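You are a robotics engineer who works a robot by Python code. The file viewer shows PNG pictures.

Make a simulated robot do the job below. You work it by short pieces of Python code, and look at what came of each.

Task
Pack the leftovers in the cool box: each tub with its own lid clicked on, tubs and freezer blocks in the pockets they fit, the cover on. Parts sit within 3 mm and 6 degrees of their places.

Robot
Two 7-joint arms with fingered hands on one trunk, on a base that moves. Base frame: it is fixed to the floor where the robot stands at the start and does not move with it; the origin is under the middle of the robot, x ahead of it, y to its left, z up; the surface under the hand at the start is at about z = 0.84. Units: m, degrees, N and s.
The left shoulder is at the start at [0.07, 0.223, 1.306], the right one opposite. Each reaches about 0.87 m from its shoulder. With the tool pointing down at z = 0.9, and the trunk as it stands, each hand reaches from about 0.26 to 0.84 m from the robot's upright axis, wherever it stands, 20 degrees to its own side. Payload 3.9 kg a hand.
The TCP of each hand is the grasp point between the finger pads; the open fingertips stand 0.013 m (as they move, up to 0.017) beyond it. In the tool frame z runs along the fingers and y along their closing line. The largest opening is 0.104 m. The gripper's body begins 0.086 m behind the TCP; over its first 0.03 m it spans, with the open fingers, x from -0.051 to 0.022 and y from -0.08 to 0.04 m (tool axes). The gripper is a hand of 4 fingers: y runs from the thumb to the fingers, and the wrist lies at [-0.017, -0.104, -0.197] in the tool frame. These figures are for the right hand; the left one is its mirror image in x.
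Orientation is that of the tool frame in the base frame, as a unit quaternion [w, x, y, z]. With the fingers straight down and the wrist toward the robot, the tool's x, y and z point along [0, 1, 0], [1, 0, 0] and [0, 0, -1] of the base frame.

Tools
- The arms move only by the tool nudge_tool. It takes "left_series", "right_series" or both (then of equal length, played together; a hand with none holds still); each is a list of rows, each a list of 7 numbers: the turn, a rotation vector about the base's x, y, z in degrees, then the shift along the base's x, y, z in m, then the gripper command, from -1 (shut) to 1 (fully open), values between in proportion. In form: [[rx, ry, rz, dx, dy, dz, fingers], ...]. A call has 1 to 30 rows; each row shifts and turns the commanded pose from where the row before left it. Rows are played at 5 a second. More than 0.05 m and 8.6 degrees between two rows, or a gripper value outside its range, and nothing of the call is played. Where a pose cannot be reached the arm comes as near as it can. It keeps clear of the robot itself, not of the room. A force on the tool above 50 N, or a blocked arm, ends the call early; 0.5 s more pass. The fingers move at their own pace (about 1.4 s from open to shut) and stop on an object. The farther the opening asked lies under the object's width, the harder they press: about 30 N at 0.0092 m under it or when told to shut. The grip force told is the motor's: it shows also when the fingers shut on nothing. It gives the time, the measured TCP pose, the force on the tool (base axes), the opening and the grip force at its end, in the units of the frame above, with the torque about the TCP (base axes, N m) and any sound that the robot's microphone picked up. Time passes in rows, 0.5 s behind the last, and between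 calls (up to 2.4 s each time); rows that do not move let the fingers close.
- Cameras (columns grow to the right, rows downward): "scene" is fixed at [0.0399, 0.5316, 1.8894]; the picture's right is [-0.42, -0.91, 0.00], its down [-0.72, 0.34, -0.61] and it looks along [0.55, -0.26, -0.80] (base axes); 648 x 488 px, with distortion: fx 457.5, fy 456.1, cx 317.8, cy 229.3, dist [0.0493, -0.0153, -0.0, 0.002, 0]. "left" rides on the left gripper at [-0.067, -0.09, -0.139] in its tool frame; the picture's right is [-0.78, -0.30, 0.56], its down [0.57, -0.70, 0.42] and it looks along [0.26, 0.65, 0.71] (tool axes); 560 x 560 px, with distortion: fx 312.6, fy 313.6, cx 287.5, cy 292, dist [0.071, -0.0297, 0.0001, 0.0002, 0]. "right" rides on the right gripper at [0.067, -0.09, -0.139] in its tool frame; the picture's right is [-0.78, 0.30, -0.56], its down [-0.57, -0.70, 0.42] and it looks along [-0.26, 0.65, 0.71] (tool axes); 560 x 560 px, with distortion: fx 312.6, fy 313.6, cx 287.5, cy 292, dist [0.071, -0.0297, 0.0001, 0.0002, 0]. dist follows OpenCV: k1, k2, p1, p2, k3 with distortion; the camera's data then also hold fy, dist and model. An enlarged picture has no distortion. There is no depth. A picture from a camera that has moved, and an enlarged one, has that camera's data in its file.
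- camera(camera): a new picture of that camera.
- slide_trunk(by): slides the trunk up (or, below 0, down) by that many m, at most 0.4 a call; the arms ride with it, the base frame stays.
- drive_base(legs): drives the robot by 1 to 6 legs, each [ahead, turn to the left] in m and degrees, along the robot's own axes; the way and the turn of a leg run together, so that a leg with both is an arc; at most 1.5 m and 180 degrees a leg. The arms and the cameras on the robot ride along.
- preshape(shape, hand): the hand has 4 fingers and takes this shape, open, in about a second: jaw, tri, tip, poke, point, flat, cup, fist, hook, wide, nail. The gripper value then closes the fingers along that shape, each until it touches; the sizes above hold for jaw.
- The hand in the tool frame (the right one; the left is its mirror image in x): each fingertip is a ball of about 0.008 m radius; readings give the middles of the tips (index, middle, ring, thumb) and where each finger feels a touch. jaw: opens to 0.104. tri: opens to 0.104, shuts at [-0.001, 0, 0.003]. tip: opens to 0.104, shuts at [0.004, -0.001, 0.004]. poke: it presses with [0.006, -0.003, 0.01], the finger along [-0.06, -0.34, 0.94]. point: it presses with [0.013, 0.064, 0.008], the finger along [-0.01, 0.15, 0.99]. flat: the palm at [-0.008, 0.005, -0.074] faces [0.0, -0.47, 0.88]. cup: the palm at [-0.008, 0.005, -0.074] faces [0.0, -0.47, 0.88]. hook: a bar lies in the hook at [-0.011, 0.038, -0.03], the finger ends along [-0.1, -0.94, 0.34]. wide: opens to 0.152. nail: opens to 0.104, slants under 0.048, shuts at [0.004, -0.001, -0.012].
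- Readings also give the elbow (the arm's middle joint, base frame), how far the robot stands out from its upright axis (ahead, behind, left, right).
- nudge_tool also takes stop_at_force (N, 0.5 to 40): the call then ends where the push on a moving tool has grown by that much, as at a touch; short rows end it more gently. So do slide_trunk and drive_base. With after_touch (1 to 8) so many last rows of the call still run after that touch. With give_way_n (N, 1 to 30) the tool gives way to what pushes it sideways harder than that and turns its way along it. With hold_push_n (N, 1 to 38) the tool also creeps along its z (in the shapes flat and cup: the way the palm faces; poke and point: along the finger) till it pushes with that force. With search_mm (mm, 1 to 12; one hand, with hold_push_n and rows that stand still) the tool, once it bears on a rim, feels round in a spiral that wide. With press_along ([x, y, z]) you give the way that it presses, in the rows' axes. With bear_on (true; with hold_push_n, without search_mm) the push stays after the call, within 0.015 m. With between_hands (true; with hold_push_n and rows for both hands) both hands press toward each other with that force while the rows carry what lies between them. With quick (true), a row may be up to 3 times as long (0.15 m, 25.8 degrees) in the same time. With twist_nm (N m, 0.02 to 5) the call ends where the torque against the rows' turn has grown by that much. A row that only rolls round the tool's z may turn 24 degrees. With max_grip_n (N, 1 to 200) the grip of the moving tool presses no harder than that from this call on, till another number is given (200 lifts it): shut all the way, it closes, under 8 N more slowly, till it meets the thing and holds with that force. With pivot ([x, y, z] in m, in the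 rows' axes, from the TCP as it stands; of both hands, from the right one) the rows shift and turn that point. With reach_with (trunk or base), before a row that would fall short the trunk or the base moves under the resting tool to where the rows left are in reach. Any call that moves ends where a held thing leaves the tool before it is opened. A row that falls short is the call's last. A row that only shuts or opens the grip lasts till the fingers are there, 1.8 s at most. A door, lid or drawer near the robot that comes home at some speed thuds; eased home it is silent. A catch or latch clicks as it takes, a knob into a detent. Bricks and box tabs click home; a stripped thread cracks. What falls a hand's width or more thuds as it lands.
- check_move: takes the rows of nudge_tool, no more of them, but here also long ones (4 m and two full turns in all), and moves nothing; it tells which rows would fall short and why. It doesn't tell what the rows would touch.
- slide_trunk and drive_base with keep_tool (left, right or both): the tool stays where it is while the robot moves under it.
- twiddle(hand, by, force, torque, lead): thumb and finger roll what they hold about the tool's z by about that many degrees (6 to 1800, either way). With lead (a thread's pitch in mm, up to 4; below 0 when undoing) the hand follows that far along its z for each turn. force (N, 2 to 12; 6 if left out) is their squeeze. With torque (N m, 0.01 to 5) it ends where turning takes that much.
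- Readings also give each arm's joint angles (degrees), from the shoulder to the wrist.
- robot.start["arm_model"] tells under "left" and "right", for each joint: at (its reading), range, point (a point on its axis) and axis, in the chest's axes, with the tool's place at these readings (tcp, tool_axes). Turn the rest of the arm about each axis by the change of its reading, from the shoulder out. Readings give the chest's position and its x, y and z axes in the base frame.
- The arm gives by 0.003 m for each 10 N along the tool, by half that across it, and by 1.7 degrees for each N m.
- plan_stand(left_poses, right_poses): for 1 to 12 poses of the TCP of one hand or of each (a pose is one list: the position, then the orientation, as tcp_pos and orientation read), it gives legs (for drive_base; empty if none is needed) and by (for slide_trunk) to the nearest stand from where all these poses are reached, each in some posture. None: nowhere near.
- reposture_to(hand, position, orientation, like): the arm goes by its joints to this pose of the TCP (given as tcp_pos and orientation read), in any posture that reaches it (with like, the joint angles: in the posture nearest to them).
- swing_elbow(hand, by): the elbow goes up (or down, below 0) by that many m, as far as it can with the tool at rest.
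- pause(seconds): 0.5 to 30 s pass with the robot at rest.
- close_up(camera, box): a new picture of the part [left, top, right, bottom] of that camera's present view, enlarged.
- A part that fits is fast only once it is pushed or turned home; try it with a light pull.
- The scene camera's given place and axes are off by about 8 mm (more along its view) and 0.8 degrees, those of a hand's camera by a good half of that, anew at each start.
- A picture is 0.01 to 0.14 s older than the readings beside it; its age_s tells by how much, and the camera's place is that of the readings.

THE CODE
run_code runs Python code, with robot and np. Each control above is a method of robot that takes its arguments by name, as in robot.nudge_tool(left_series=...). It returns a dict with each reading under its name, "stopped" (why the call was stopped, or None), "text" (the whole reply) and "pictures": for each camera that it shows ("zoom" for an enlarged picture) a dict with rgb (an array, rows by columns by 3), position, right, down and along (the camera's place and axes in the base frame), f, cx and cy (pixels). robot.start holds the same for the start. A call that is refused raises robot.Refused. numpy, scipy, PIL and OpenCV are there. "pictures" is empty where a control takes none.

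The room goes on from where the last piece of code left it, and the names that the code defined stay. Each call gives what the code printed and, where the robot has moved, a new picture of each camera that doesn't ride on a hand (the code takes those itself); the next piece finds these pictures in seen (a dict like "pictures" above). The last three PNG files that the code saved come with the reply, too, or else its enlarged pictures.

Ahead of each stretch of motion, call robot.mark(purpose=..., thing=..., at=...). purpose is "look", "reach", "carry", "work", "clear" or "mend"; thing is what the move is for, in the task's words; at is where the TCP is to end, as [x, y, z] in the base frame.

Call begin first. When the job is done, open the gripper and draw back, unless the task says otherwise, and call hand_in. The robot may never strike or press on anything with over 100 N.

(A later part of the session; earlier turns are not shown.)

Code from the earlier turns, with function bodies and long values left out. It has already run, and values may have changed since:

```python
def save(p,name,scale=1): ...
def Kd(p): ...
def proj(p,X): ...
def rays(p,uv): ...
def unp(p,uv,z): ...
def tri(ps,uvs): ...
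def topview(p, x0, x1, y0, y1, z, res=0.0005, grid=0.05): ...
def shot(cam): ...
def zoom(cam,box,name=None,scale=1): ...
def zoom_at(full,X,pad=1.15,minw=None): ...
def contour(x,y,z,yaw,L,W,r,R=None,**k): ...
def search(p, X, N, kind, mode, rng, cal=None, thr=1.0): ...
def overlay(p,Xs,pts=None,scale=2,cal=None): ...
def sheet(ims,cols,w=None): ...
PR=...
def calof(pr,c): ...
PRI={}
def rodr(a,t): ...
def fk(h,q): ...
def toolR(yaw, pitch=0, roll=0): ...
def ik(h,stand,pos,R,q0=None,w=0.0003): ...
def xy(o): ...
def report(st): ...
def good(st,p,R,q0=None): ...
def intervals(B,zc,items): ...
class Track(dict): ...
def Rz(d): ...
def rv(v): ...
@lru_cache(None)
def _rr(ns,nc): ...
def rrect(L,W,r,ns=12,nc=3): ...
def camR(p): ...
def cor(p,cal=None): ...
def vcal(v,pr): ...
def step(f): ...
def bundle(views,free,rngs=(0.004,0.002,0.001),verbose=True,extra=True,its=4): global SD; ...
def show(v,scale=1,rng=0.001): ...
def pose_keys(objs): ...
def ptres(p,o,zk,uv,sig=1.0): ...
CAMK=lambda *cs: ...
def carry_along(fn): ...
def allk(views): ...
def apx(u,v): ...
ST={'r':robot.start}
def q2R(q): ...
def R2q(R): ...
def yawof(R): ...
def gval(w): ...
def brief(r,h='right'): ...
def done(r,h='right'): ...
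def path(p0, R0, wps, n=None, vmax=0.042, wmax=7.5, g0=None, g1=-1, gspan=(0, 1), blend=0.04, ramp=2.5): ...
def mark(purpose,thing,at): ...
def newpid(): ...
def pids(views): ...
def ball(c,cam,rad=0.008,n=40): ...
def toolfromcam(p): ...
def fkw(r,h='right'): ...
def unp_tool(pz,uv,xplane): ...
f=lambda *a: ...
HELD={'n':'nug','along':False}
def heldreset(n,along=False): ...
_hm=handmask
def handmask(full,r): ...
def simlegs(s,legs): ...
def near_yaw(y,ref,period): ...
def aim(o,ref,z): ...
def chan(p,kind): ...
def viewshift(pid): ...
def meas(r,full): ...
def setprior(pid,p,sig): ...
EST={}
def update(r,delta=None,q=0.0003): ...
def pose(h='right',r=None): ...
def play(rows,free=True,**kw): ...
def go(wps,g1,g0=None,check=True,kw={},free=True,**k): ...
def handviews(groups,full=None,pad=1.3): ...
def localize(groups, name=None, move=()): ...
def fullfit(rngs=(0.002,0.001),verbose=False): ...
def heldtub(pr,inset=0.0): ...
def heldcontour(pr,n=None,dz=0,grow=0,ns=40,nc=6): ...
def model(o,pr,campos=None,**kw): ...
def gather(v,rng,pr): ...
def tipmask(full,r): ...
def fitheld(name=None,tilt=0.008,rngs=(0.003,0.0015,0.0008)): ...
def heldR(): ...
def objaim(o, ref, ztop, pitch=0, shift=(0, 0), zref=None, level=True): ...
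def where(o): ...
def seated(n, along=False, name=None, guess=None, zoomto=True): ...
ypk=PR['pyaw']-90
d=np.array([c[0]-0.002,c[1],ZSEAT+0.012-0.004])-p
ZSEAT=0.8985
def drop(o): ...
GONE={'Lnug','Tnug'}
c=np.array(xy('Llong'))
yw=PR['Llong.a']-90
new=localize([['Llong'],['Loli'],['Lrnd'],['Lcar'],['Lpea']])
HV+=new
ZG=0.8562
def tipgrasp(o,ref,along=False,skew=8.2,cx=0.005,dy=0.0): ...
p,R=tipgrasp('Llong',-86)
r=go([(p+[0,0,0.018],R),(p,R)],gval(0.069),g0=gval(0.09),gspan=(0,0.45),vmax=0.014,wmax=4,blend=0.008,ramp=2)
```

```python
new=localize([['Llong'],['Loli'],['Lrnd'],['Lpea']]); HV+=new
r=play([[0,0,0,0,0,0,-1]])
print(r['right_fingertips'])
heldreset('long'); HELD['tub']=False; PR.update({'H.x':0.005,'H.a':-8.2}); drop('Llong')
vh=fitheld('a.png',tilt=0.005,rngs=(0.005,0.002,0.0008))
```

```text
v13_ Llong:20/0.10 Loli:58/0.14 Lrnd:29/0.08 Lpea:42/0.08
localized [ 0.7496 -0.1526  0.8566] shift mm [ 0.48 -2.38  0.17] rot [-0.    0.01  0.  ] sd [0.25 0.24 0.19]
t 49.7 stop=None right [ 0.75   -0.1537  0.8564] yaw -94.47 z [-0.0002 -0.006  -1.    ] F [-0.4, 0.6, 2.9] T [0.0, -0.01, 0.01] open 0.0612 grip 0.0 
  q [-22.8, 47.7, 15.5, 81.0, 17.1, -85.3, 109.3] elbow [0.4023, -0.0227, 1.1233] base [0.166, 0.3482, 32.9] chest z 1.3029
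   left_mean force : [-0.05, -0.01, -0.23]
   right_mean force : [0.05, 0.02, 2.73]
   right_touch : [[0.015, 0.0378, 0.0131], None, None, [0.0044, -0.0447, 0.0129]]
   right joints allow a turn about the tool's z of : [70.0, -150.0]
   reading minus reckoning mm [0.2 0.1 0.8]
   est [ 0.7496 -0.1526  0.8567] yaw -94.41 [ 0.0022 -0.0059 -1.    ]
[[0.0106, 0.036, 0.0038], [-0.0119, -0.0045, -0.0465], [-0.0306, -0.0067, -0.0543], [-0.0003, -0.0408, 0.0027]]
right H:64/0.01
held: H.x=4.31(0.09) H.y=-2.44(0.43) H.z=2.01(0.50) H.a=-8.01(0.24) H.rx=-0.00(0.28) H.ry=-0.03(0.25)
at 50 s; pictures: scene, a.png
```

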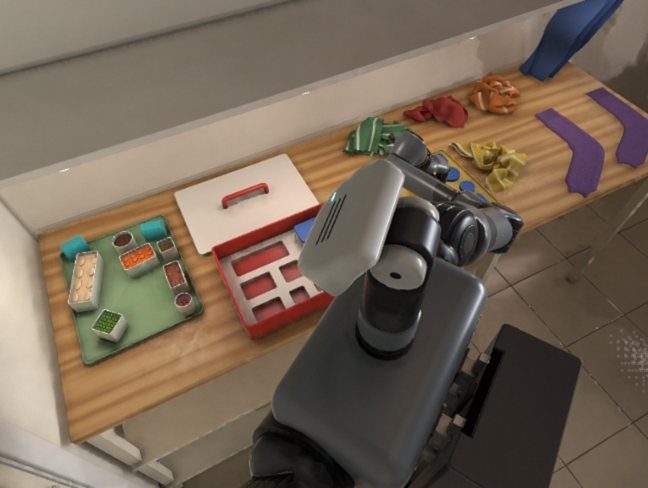

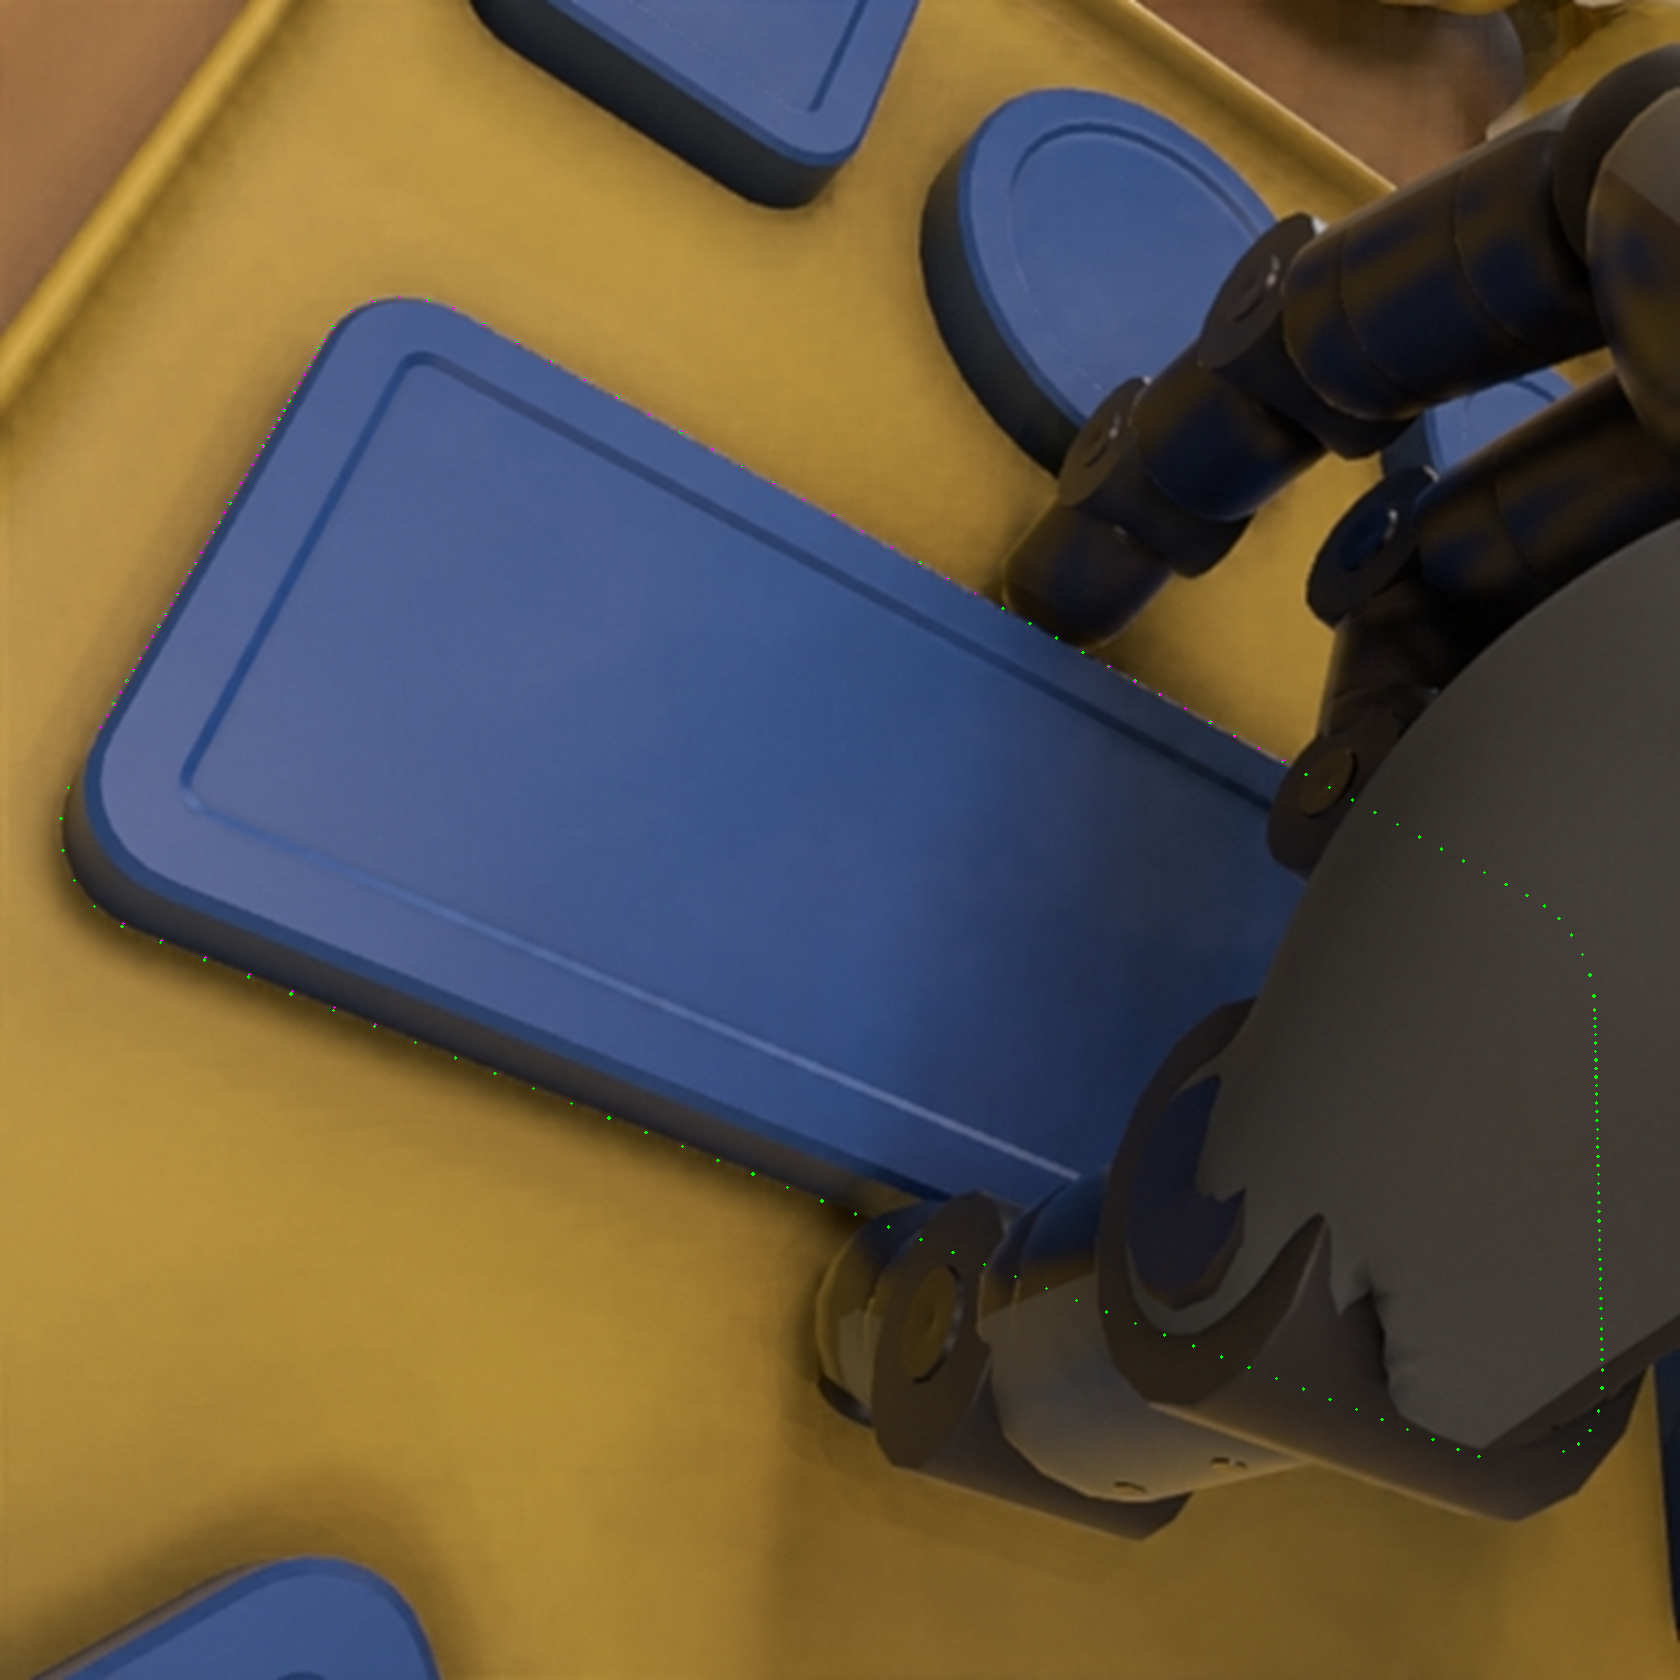

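```python
r=play([[0,0,0,0,0,0,-1]]*2)
print(r['right_fingertips'])
vh=fitheld('a.png',tilt=0.005,rngs=(0.005,0.002,0.0008))
```

```text
t 50.6 stop=None right [ 0.7504 -0.1534  0.8565] yaw -94.47 z [ 0.0018 -0.0061 -1.    ] F [0.0, 0.0, 3.2] T [-0.05, -0.06, -0.01] open 0.0478 grip 30.0 
  q [-22.8, 47.7, 15.5, 81.0, 17.1, -85.3, 109.3] elbow [0.4023, -0.0227, 1.1233] base [0.166, 0.3482, 32.9] chest z 1.3028
   left_mean force : [0.16, 0.1, -0.04]
   right_mean force : [0.74, -0.22, 3.16]
   right_touch : [[0.0087, 0.0281, 0.0047], None, None, [-0.0032, -0.0307, 0.0024]]
   right joints allow a turn about the tool's z of : [70.0, -150.0]
   reading minus reckoning mm [0.6 0.4 0.8]
   est [ 0.7497 -0.1525  0.8568] yaw -94.39 [ 0.0027 -0.0055 -1.    ]
[[0.0094, 0.031, 0.0036], [-0.0108, -0.0031, -0.0513], [-0.0306, -0.0064, -0.0602], [-0.0039, -0.0361, 0.0032]]
right H:28/0.22
held: H.x=1.28(0.26) H.y=-1.12(0.36) H.z=2.17(0.49) H.a=-10.52(0.30) H.rx=0.04(0.28) H.ry=-0.02(0.28)
at 51 s; pictures: scene, a.png
```

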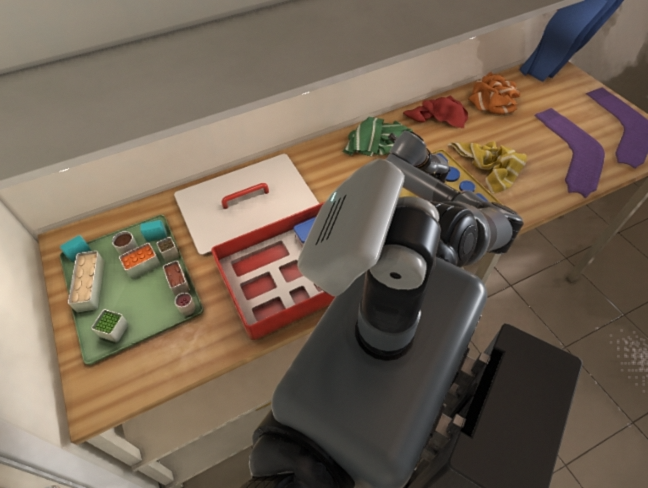

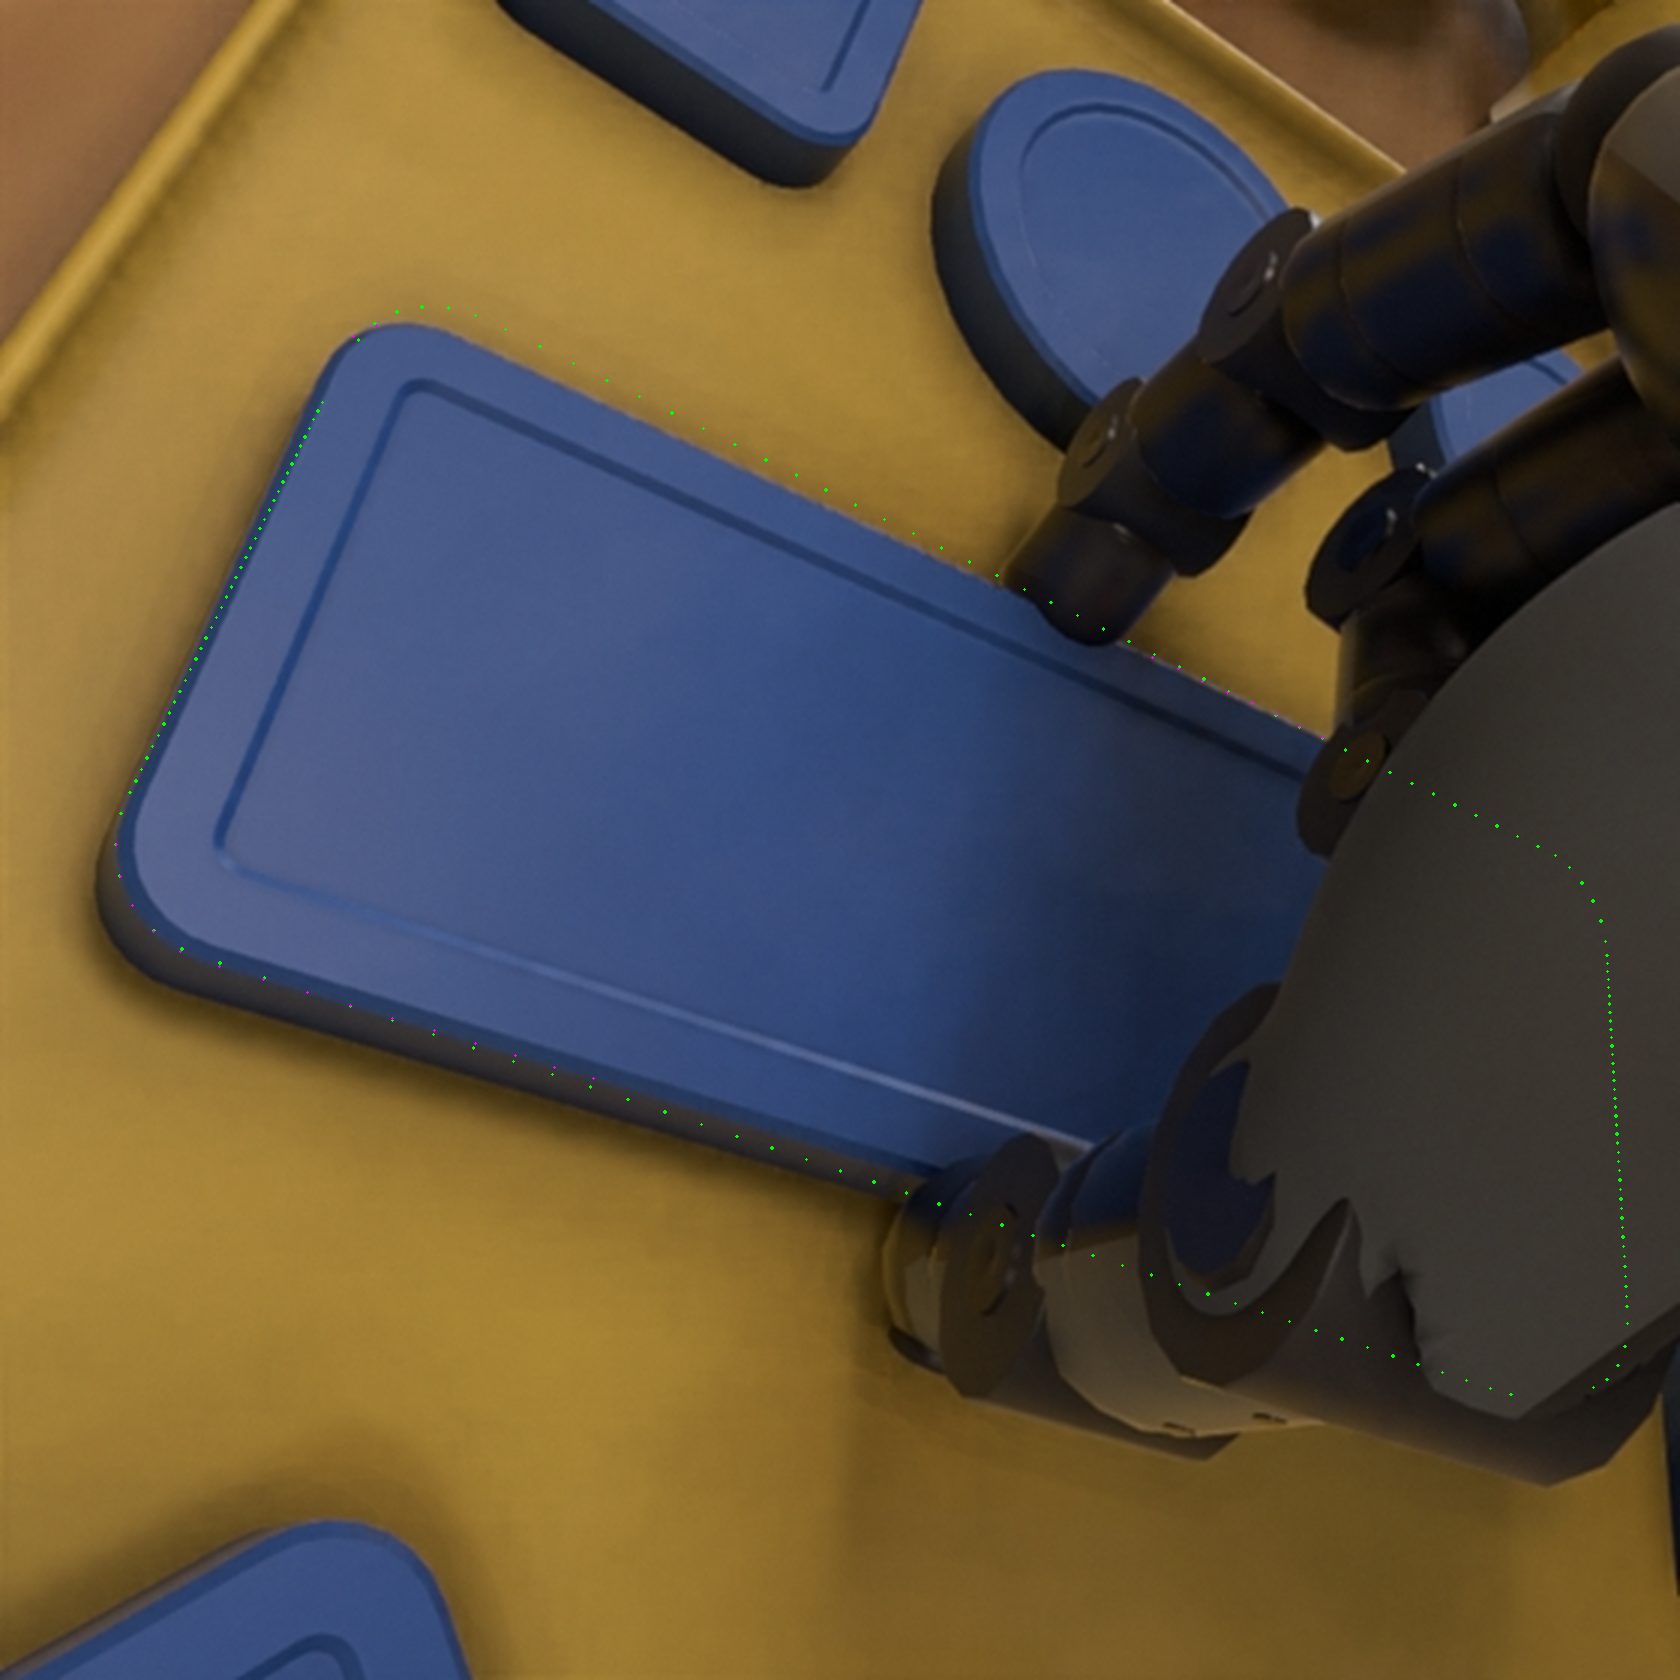

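```python
def fitheld(name=None,tilt=0.008,wide=False,scale=3):
    full=EST['full']; HELD['pose']=toolfromcam(full); objs=['H']+(['HU'] if HELD.get('tub') else [])
    X=np.concatenate([model(o,PR,cor(full)['position'])[0] for o in objs]); u=proj(cor(full),X)
    v=dict(p=zoom_at(full,X[u[:,0]<400],1.2),objs=objs,mask=tipmask(full,ST['r']),hand=_hm(full,ST['r']),w=2)
    PRI.update({'H.z':(HELD.get('z',0.002),0.0005),'H.rx':(0,tilt),'H.ry':(0,tilt)}); PRI.pop('H.y',None); rnd=HELD['n'] in('rnd','rs')
    if rnd: PRI['H.a']=(PR['H.a'],0.01)
    else: PRI.pop('H.a',None)
    K=['H.x','H.y','H.z','H.a','H.rx','H.ry']; s0={k:PR[k] for k in K}; best=None
    starts=[(0,0,0)]+[(da,dx,dy) for da in ((0,) if rnd else (-2.5,0,2.5)) for dx,dy in ((0,-0.0015),(0,0.0015),(0.002,0),(-0.002,0))] if wide else [(0,0,0),(0,0,-0.001),(0,0,0.001)]
    for da,dx,dy in starts:
        PR.update(s0); PR['H.a']+=da; PR['H.x']+=dx; PR['H.y']+=dy
        try: bundle([v],K,rngs=(0.003,0.0015,0.0008),extra=False,verbose=False,its=3)
        except Exception as e: continue
        sc=0
        for o,m,n,ok,mp,pos in gather(v,0.0008,PR):
            X=model(o,PR,pos)[0]; e=((proj(cor(v['p']),X)-m)*n).sum(1)*mp; w=np.minimum(np.linalg.norm(np.roll(X,1,0)-X,axis=1),0.004)
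            sc+=(w*np.exp(-(e/0.0003)**2))[ok].sum()
        if best is None or sc>best[0]: best=(sc,{k:PR[k] for k in K},dict(SD))
    PR.update(best[1]); print('held (outline matched %.0f mm): '%(best[0]*1000)+' '.join('%s=%.2f(%.2f)'%(k,PR[k]*s,best[2][k]*s) for k,s in zip(K,(1000,1000,1000,1,57.3,57.3))))
    if name: save(show(v,scale),name)
    return v
vh=fitheld('a.png',tilt=0.005,wide=True,scale=2)
```

```text
held (outline matched 97 mm): H.x=2.02(0.27) H.y=-2.20(0.42) H.z=2.00(0.50) H.a=-12.37(0.30) H.rx=0.00(0.29) H.ry=0.00(0.29)
at 51 s; pictures: a.png
```

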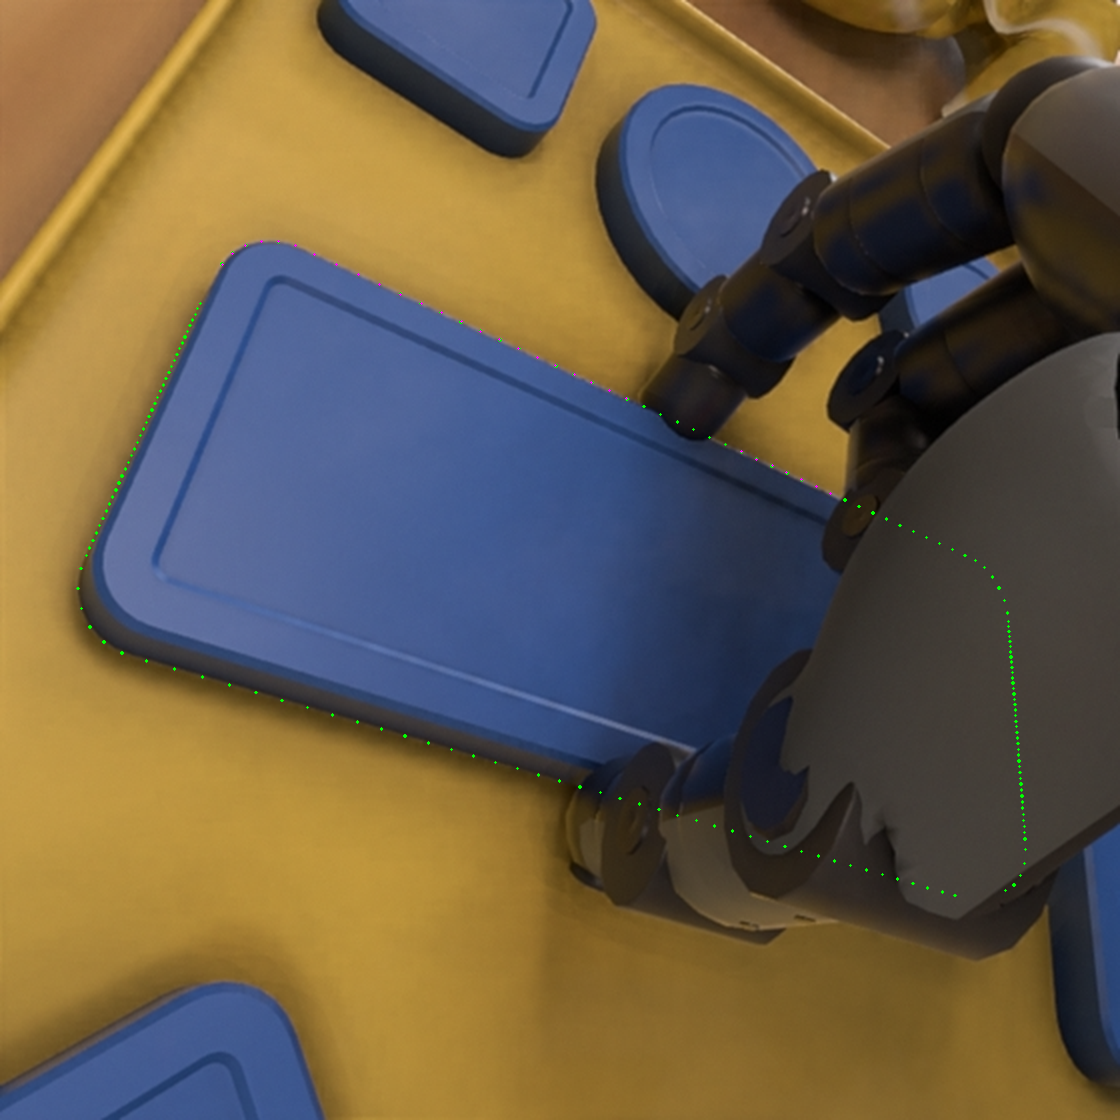

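```python
def turn(to):
    h=ST['r']['robot x, y, heading'][2]; r=done(robot.drive_base(legs=[[0,float(to-h)]])); update(r); print('   est',EST['p'],'yaw %.2f'%yawof(EST['R']),'left hand',r['left_tcp_pos']); return r
mark('carry','lid of the long tub',[*xy('Tlong'),0.899])
p,R=pose()
r=go([(p+[0,0,0.05],R),((0.715,0.0,0.965),-55)],-1,vmax=0.035,blend=0.03)
if r: 
    r=turn(66)
    vh=fitheld('a.png',tilt=0.02,wide=True,scale=2)
    save(EST['full'],'b.png',2); print(r['right_fingertips'])
```

```text
t 53.1 stop=None right [0.7138 0.0006 0.9653] yaw -55.20 z [-0.0107  0.0008 -0.9999] F [0.4, -0.2, -0.7] T [0.03, 0.0, 0.01] open 0.0458 grip 30.0 
  q [-44.3, 48.2, 20.3, 126.1, 16.6, -87.0, 93.0] elbow [0.3222, -0.062, 1.1707] base [0.166, 0.3482, 32.9] chest z 1.302
   right_touch : [[0.0087, 0.0278, 0.0042], None, None, [0.0008, -0.0307, 0.0025]]
   right joints allow a turn about the tool's z of : [70.0, -260.0]
   reading minus reckoning mm [-1.5  1.6  1.2]
   est [0.7143 0.0008 0.9656] yaw -55.06 [-0.009   0.0004 -1.    ]
t 55.2 stop=None right [0.8163 0.3456 0.9636] yaw -22.84 z [-0.0022 -0.0039 -1.    ] F [0.7, 0.0, -0.4] T [-0.01, 0.03, -0.01] open 0.0459 grip 30.4 
  q [-44.4, 48.0, 20.3, 126.2, 16.1, -86.7, 92.9] elbow [0.5128, 0.0839, 1.1694] base [0.1673, 0.3531, 65.5] chest z 1.302
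   right_touch : [[0.0092, 0.0282, 0.0043], None, None, [0.0011, -0.0313, 0.0026]]
   est [0.8158 0.3465 0.965 ] yaw -22.73 left hand [-0.0668, 0.6525, 0.7]
held (outline matched 203 mm): H.x=4.25(0.07) H.y=-2.32(0.22) H.z=2.14(0.46) H.a=-8.34(0.24) H.rx=0.63(0.63) H.ry=0.09(0.35)
[[0.0095, 0.0311, 0.0038], [-0.0106, -0.0024, -0.0568], [-0.0302, -0.0045, -0.0652], [-0.0005, -0.0361, 0.0026]]
at 55 s; pictures: scene, a.png, b.png
```

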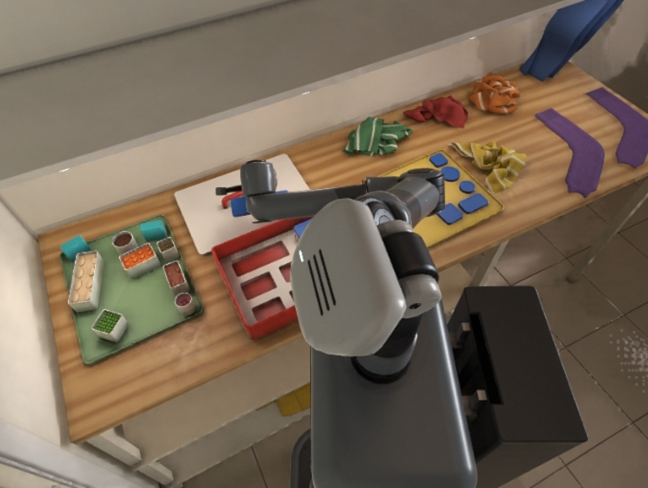

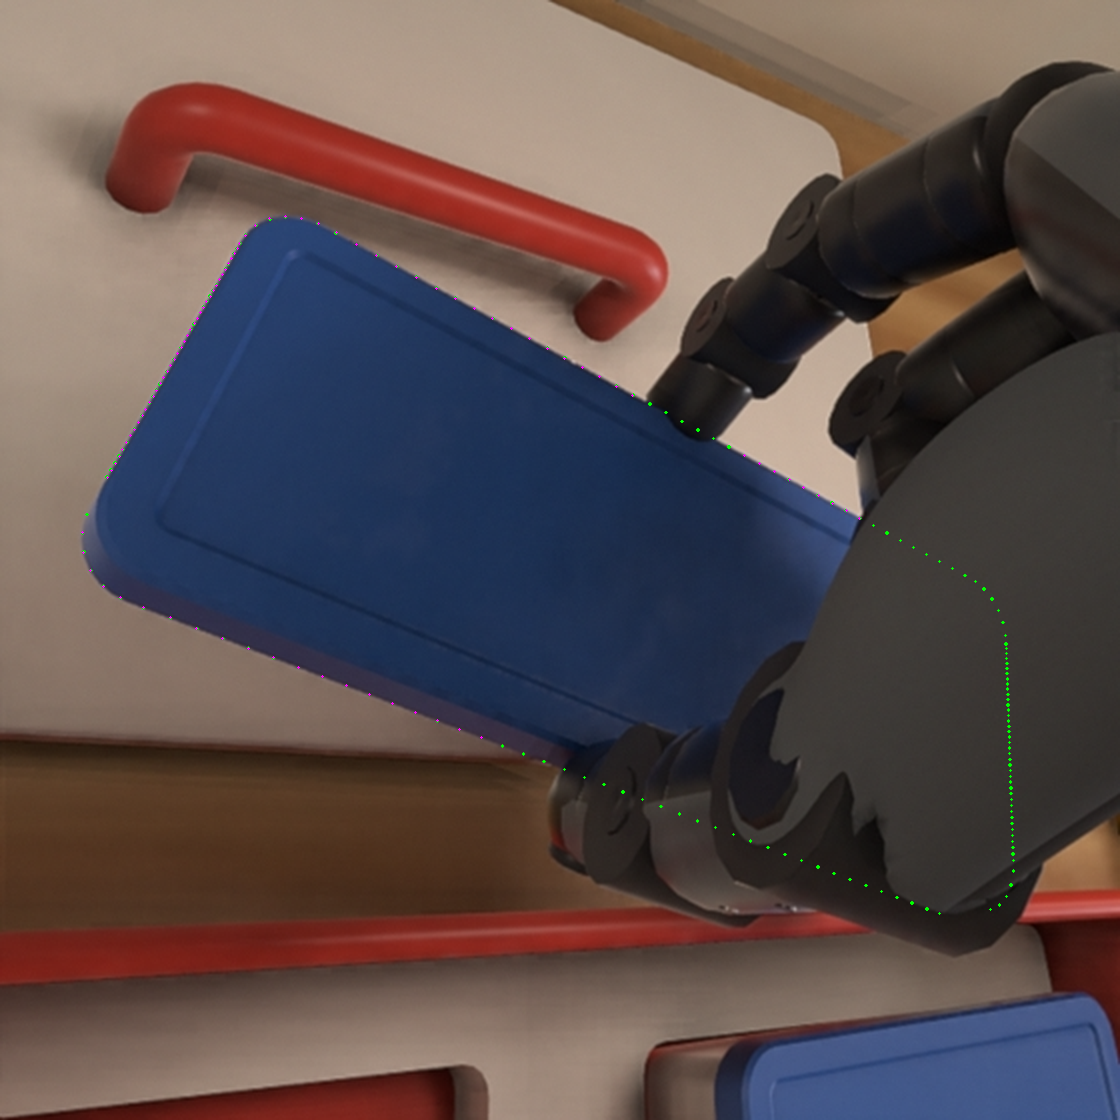

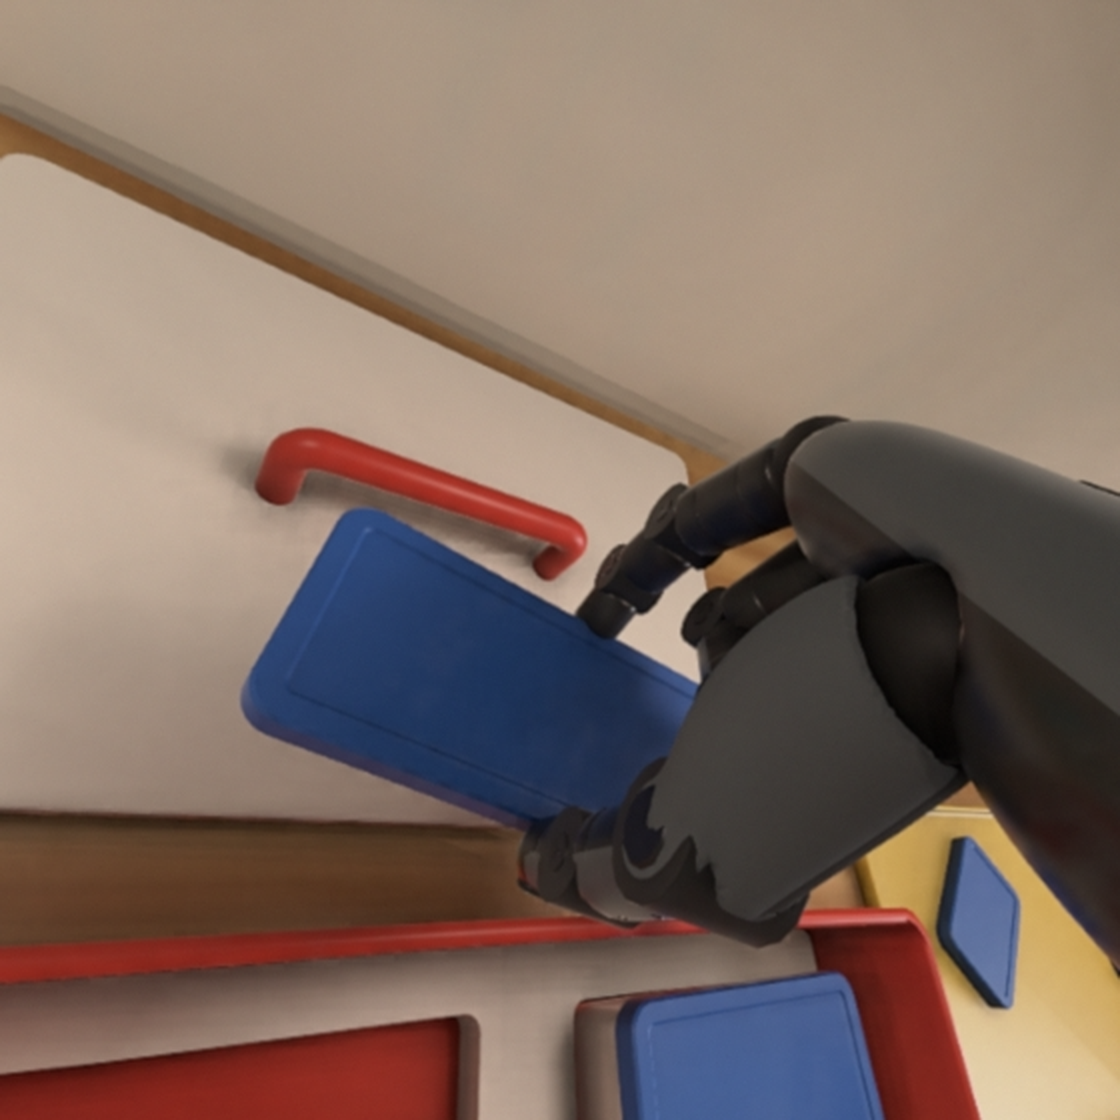

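```python
new=localize([['Plong','Bin'],['Lcar']]); 
CV=[dict(v,objs=['C']) for v in [dict(p=zoom('right',b),pid=new[0]['pid'],mask=new[0]['mask']) for b in ([0,50,380,430],[110,190,330,410])]]
def offs(R,v): return R@np.array(v,float)
p,R=objaim('Tlong',74,0.938,zref=PR['zt'],level=False); hov=p+offs(R,[-0.006,0.003,0]); print(hov,yawof(R))
r=go([((0.81,0.62,0.965),25),(hov,R)],-1,vmax=0.038)
new=localize([['Tlong'],['Tcar'],['Tpea'],['Tbean'],['Trnd']],'a.png')
vh=fitheld('b.png',tilt=0.02,wide=True,scale=2); print(r['right_fingertips'])
```

```text
v14_ Plong:18/0.09 Bin:4/0.21 Lcar:60/0.17
localized [0.8155 0.3463 0.9643] shift mm [-0.3  -0.24 -0.76] rot [-0.03  0.04  0.02] sd [0.38 0.43 0.53]
[0.8526 0.8287 0.9401] 65.70861625912003
t 57.4 stop=stopped in row 9 (right hand): the held thing left the tool; the commanded pose is now the measured one right [0.8112 0.5703 0.9646] yaw 16.42 z [ 0.0004 -0.0028 -1.    ] F [-0.6, 0.2, 0.5] T [0.03, 0.0, 0.0] open 0.0102 grip 0.1 
  q [-13.3, 62.4, -5.1, 115.9, 22.1, -75.0, 76.0] elbow [0.6231, 0.1926, 1.1647] base [0.1673, 0.3532, 65.4] chest z 1.3017
   right joints allow a turn about the tool's z of : [100.0, -230.0]
   stopped in row 9 (right hand) : the held thing left the tool; the commanded pose is now the measured one
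   est [0.8113 0.5721 0.9655] yaw 16.52 [-0.0003 -0.0029 -1.    ]
v15_ Tlong:31/0.11 Tcar:43/0.04 Tbean:40/0.16 Trnd:60/0.26
localized [0.8117 0.5709 0.9664] shift mm [ 0.32 -1.22  0.89] rot [-0.04  0.02  0.06] sd [0.26 0.27 0.19]
held (outline matched 2 mm): H.x=4.25(19.61) H.y=-0.82(19.61) H.z=2.00(0.50) H.a=-8.34(19.61) H.rx=0.00(1.12) H.ry=0.00(1.12)
[[0.008, 0.0106, 0.0037], [-0.0114, -0.0027, -0.0459], [-0.0297, -0.0073, -0.054], [0.0001, -0.0129, 0.0032]]
at 58 s; pictures: scene, a.png, b.png
```

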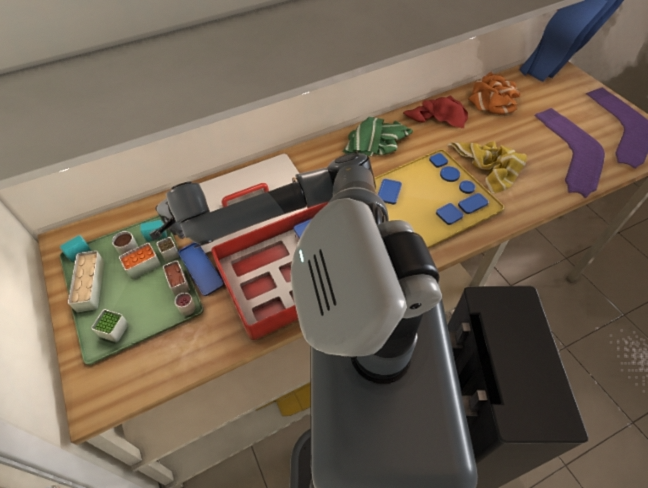

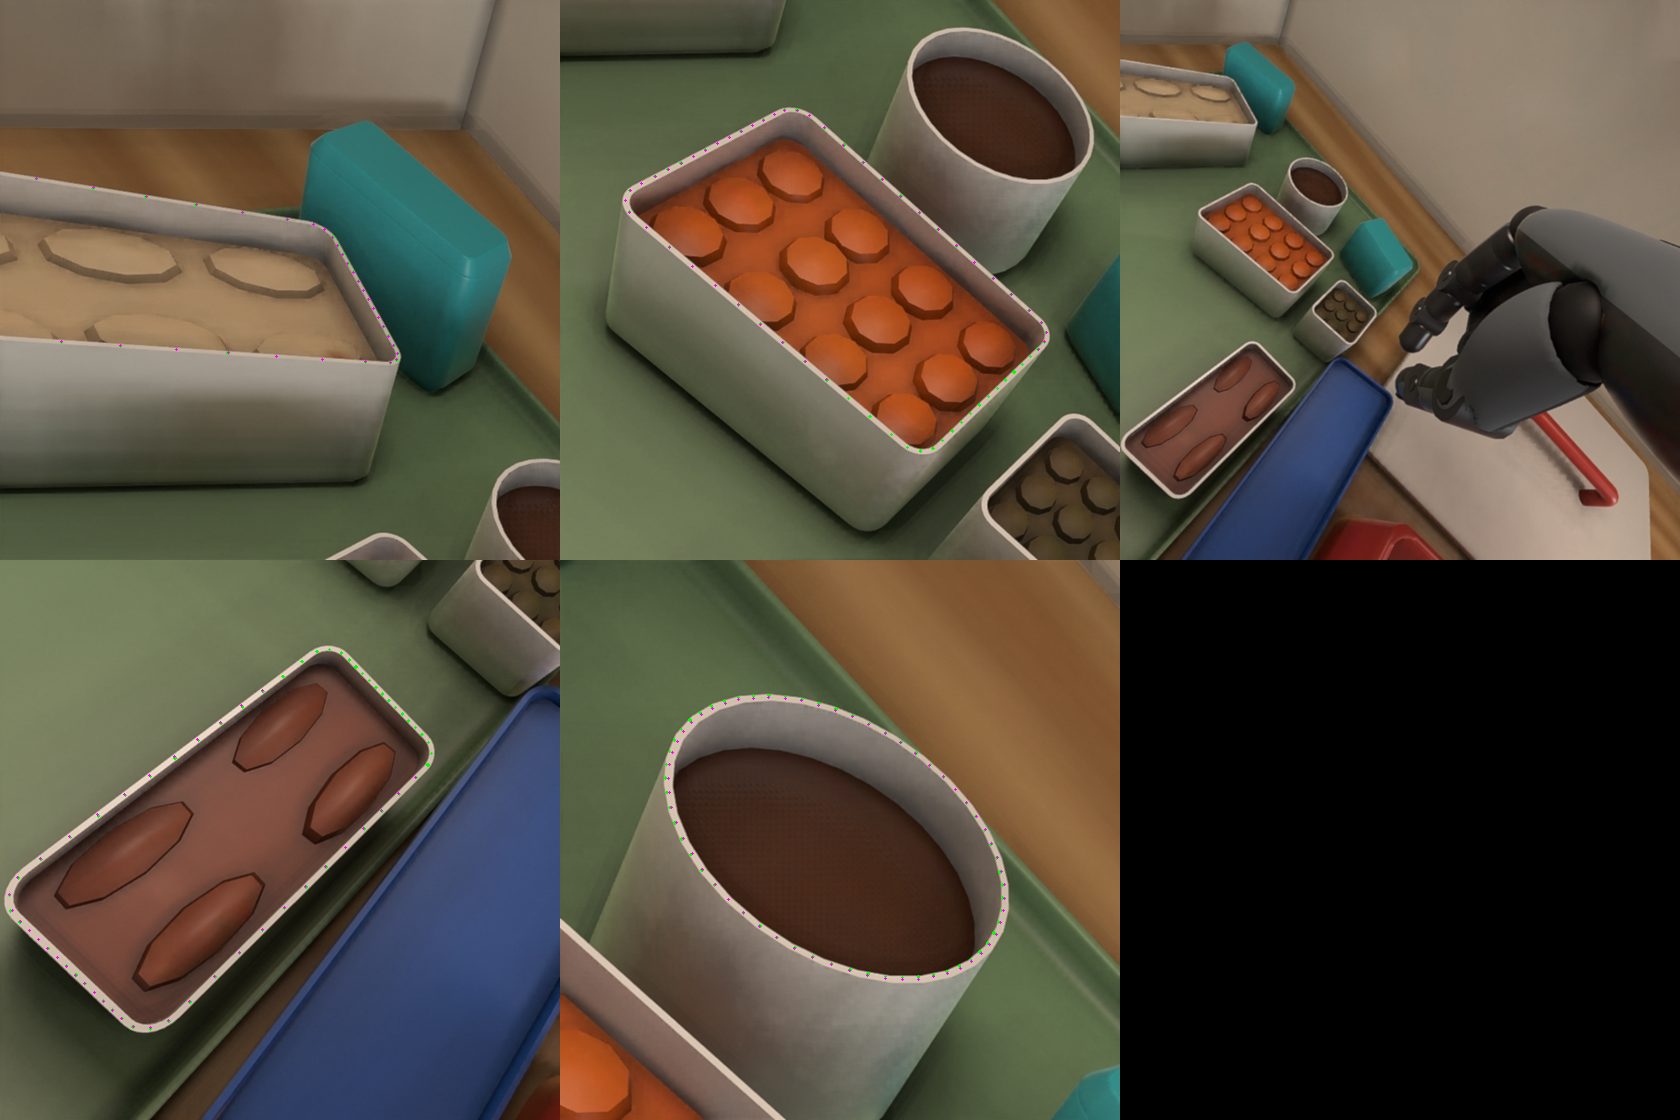

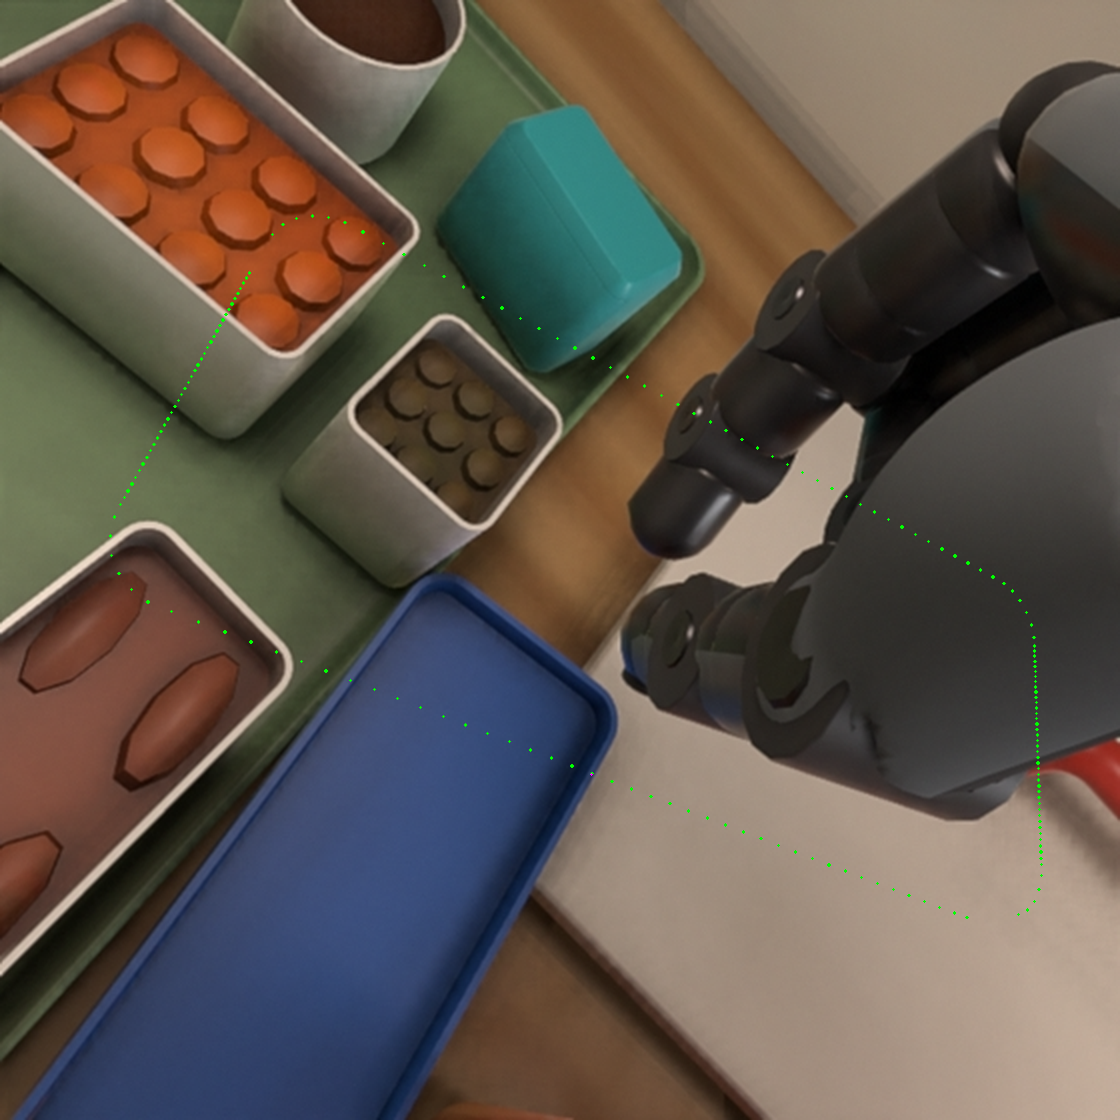

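```python
HELD['n']=None
Za=zoom('scene',[150,225,258,306],'a.png',2)
Zh=zoom('right',[40,300,320,560],'b.png',2)
print(ST['r']['text'][-200:])
p,R=pose(); off=p-toolfromcam(EST['full'])[0]
save(np.concatenate([topview(cor(Za),0.65,0.92,0.42,0.66,0.855,0.0003,0.02),topview(cor(Zh),0.65,0.92,0.42,0.66,0.855,0.0003,0.02)],1),'c.png')
```

```text
3017]
chest axes: [[0.4209, 0.9071, 0.0026], [-0.9071, 0.4209, 0.0004], [-0.0008, -0.0025, 1.0]]
stopped in row 9 (right hand): the held thing left the tool; the commanded pose is now the measured one
at 58 s; pictures: a.png, b.png, c.png
```

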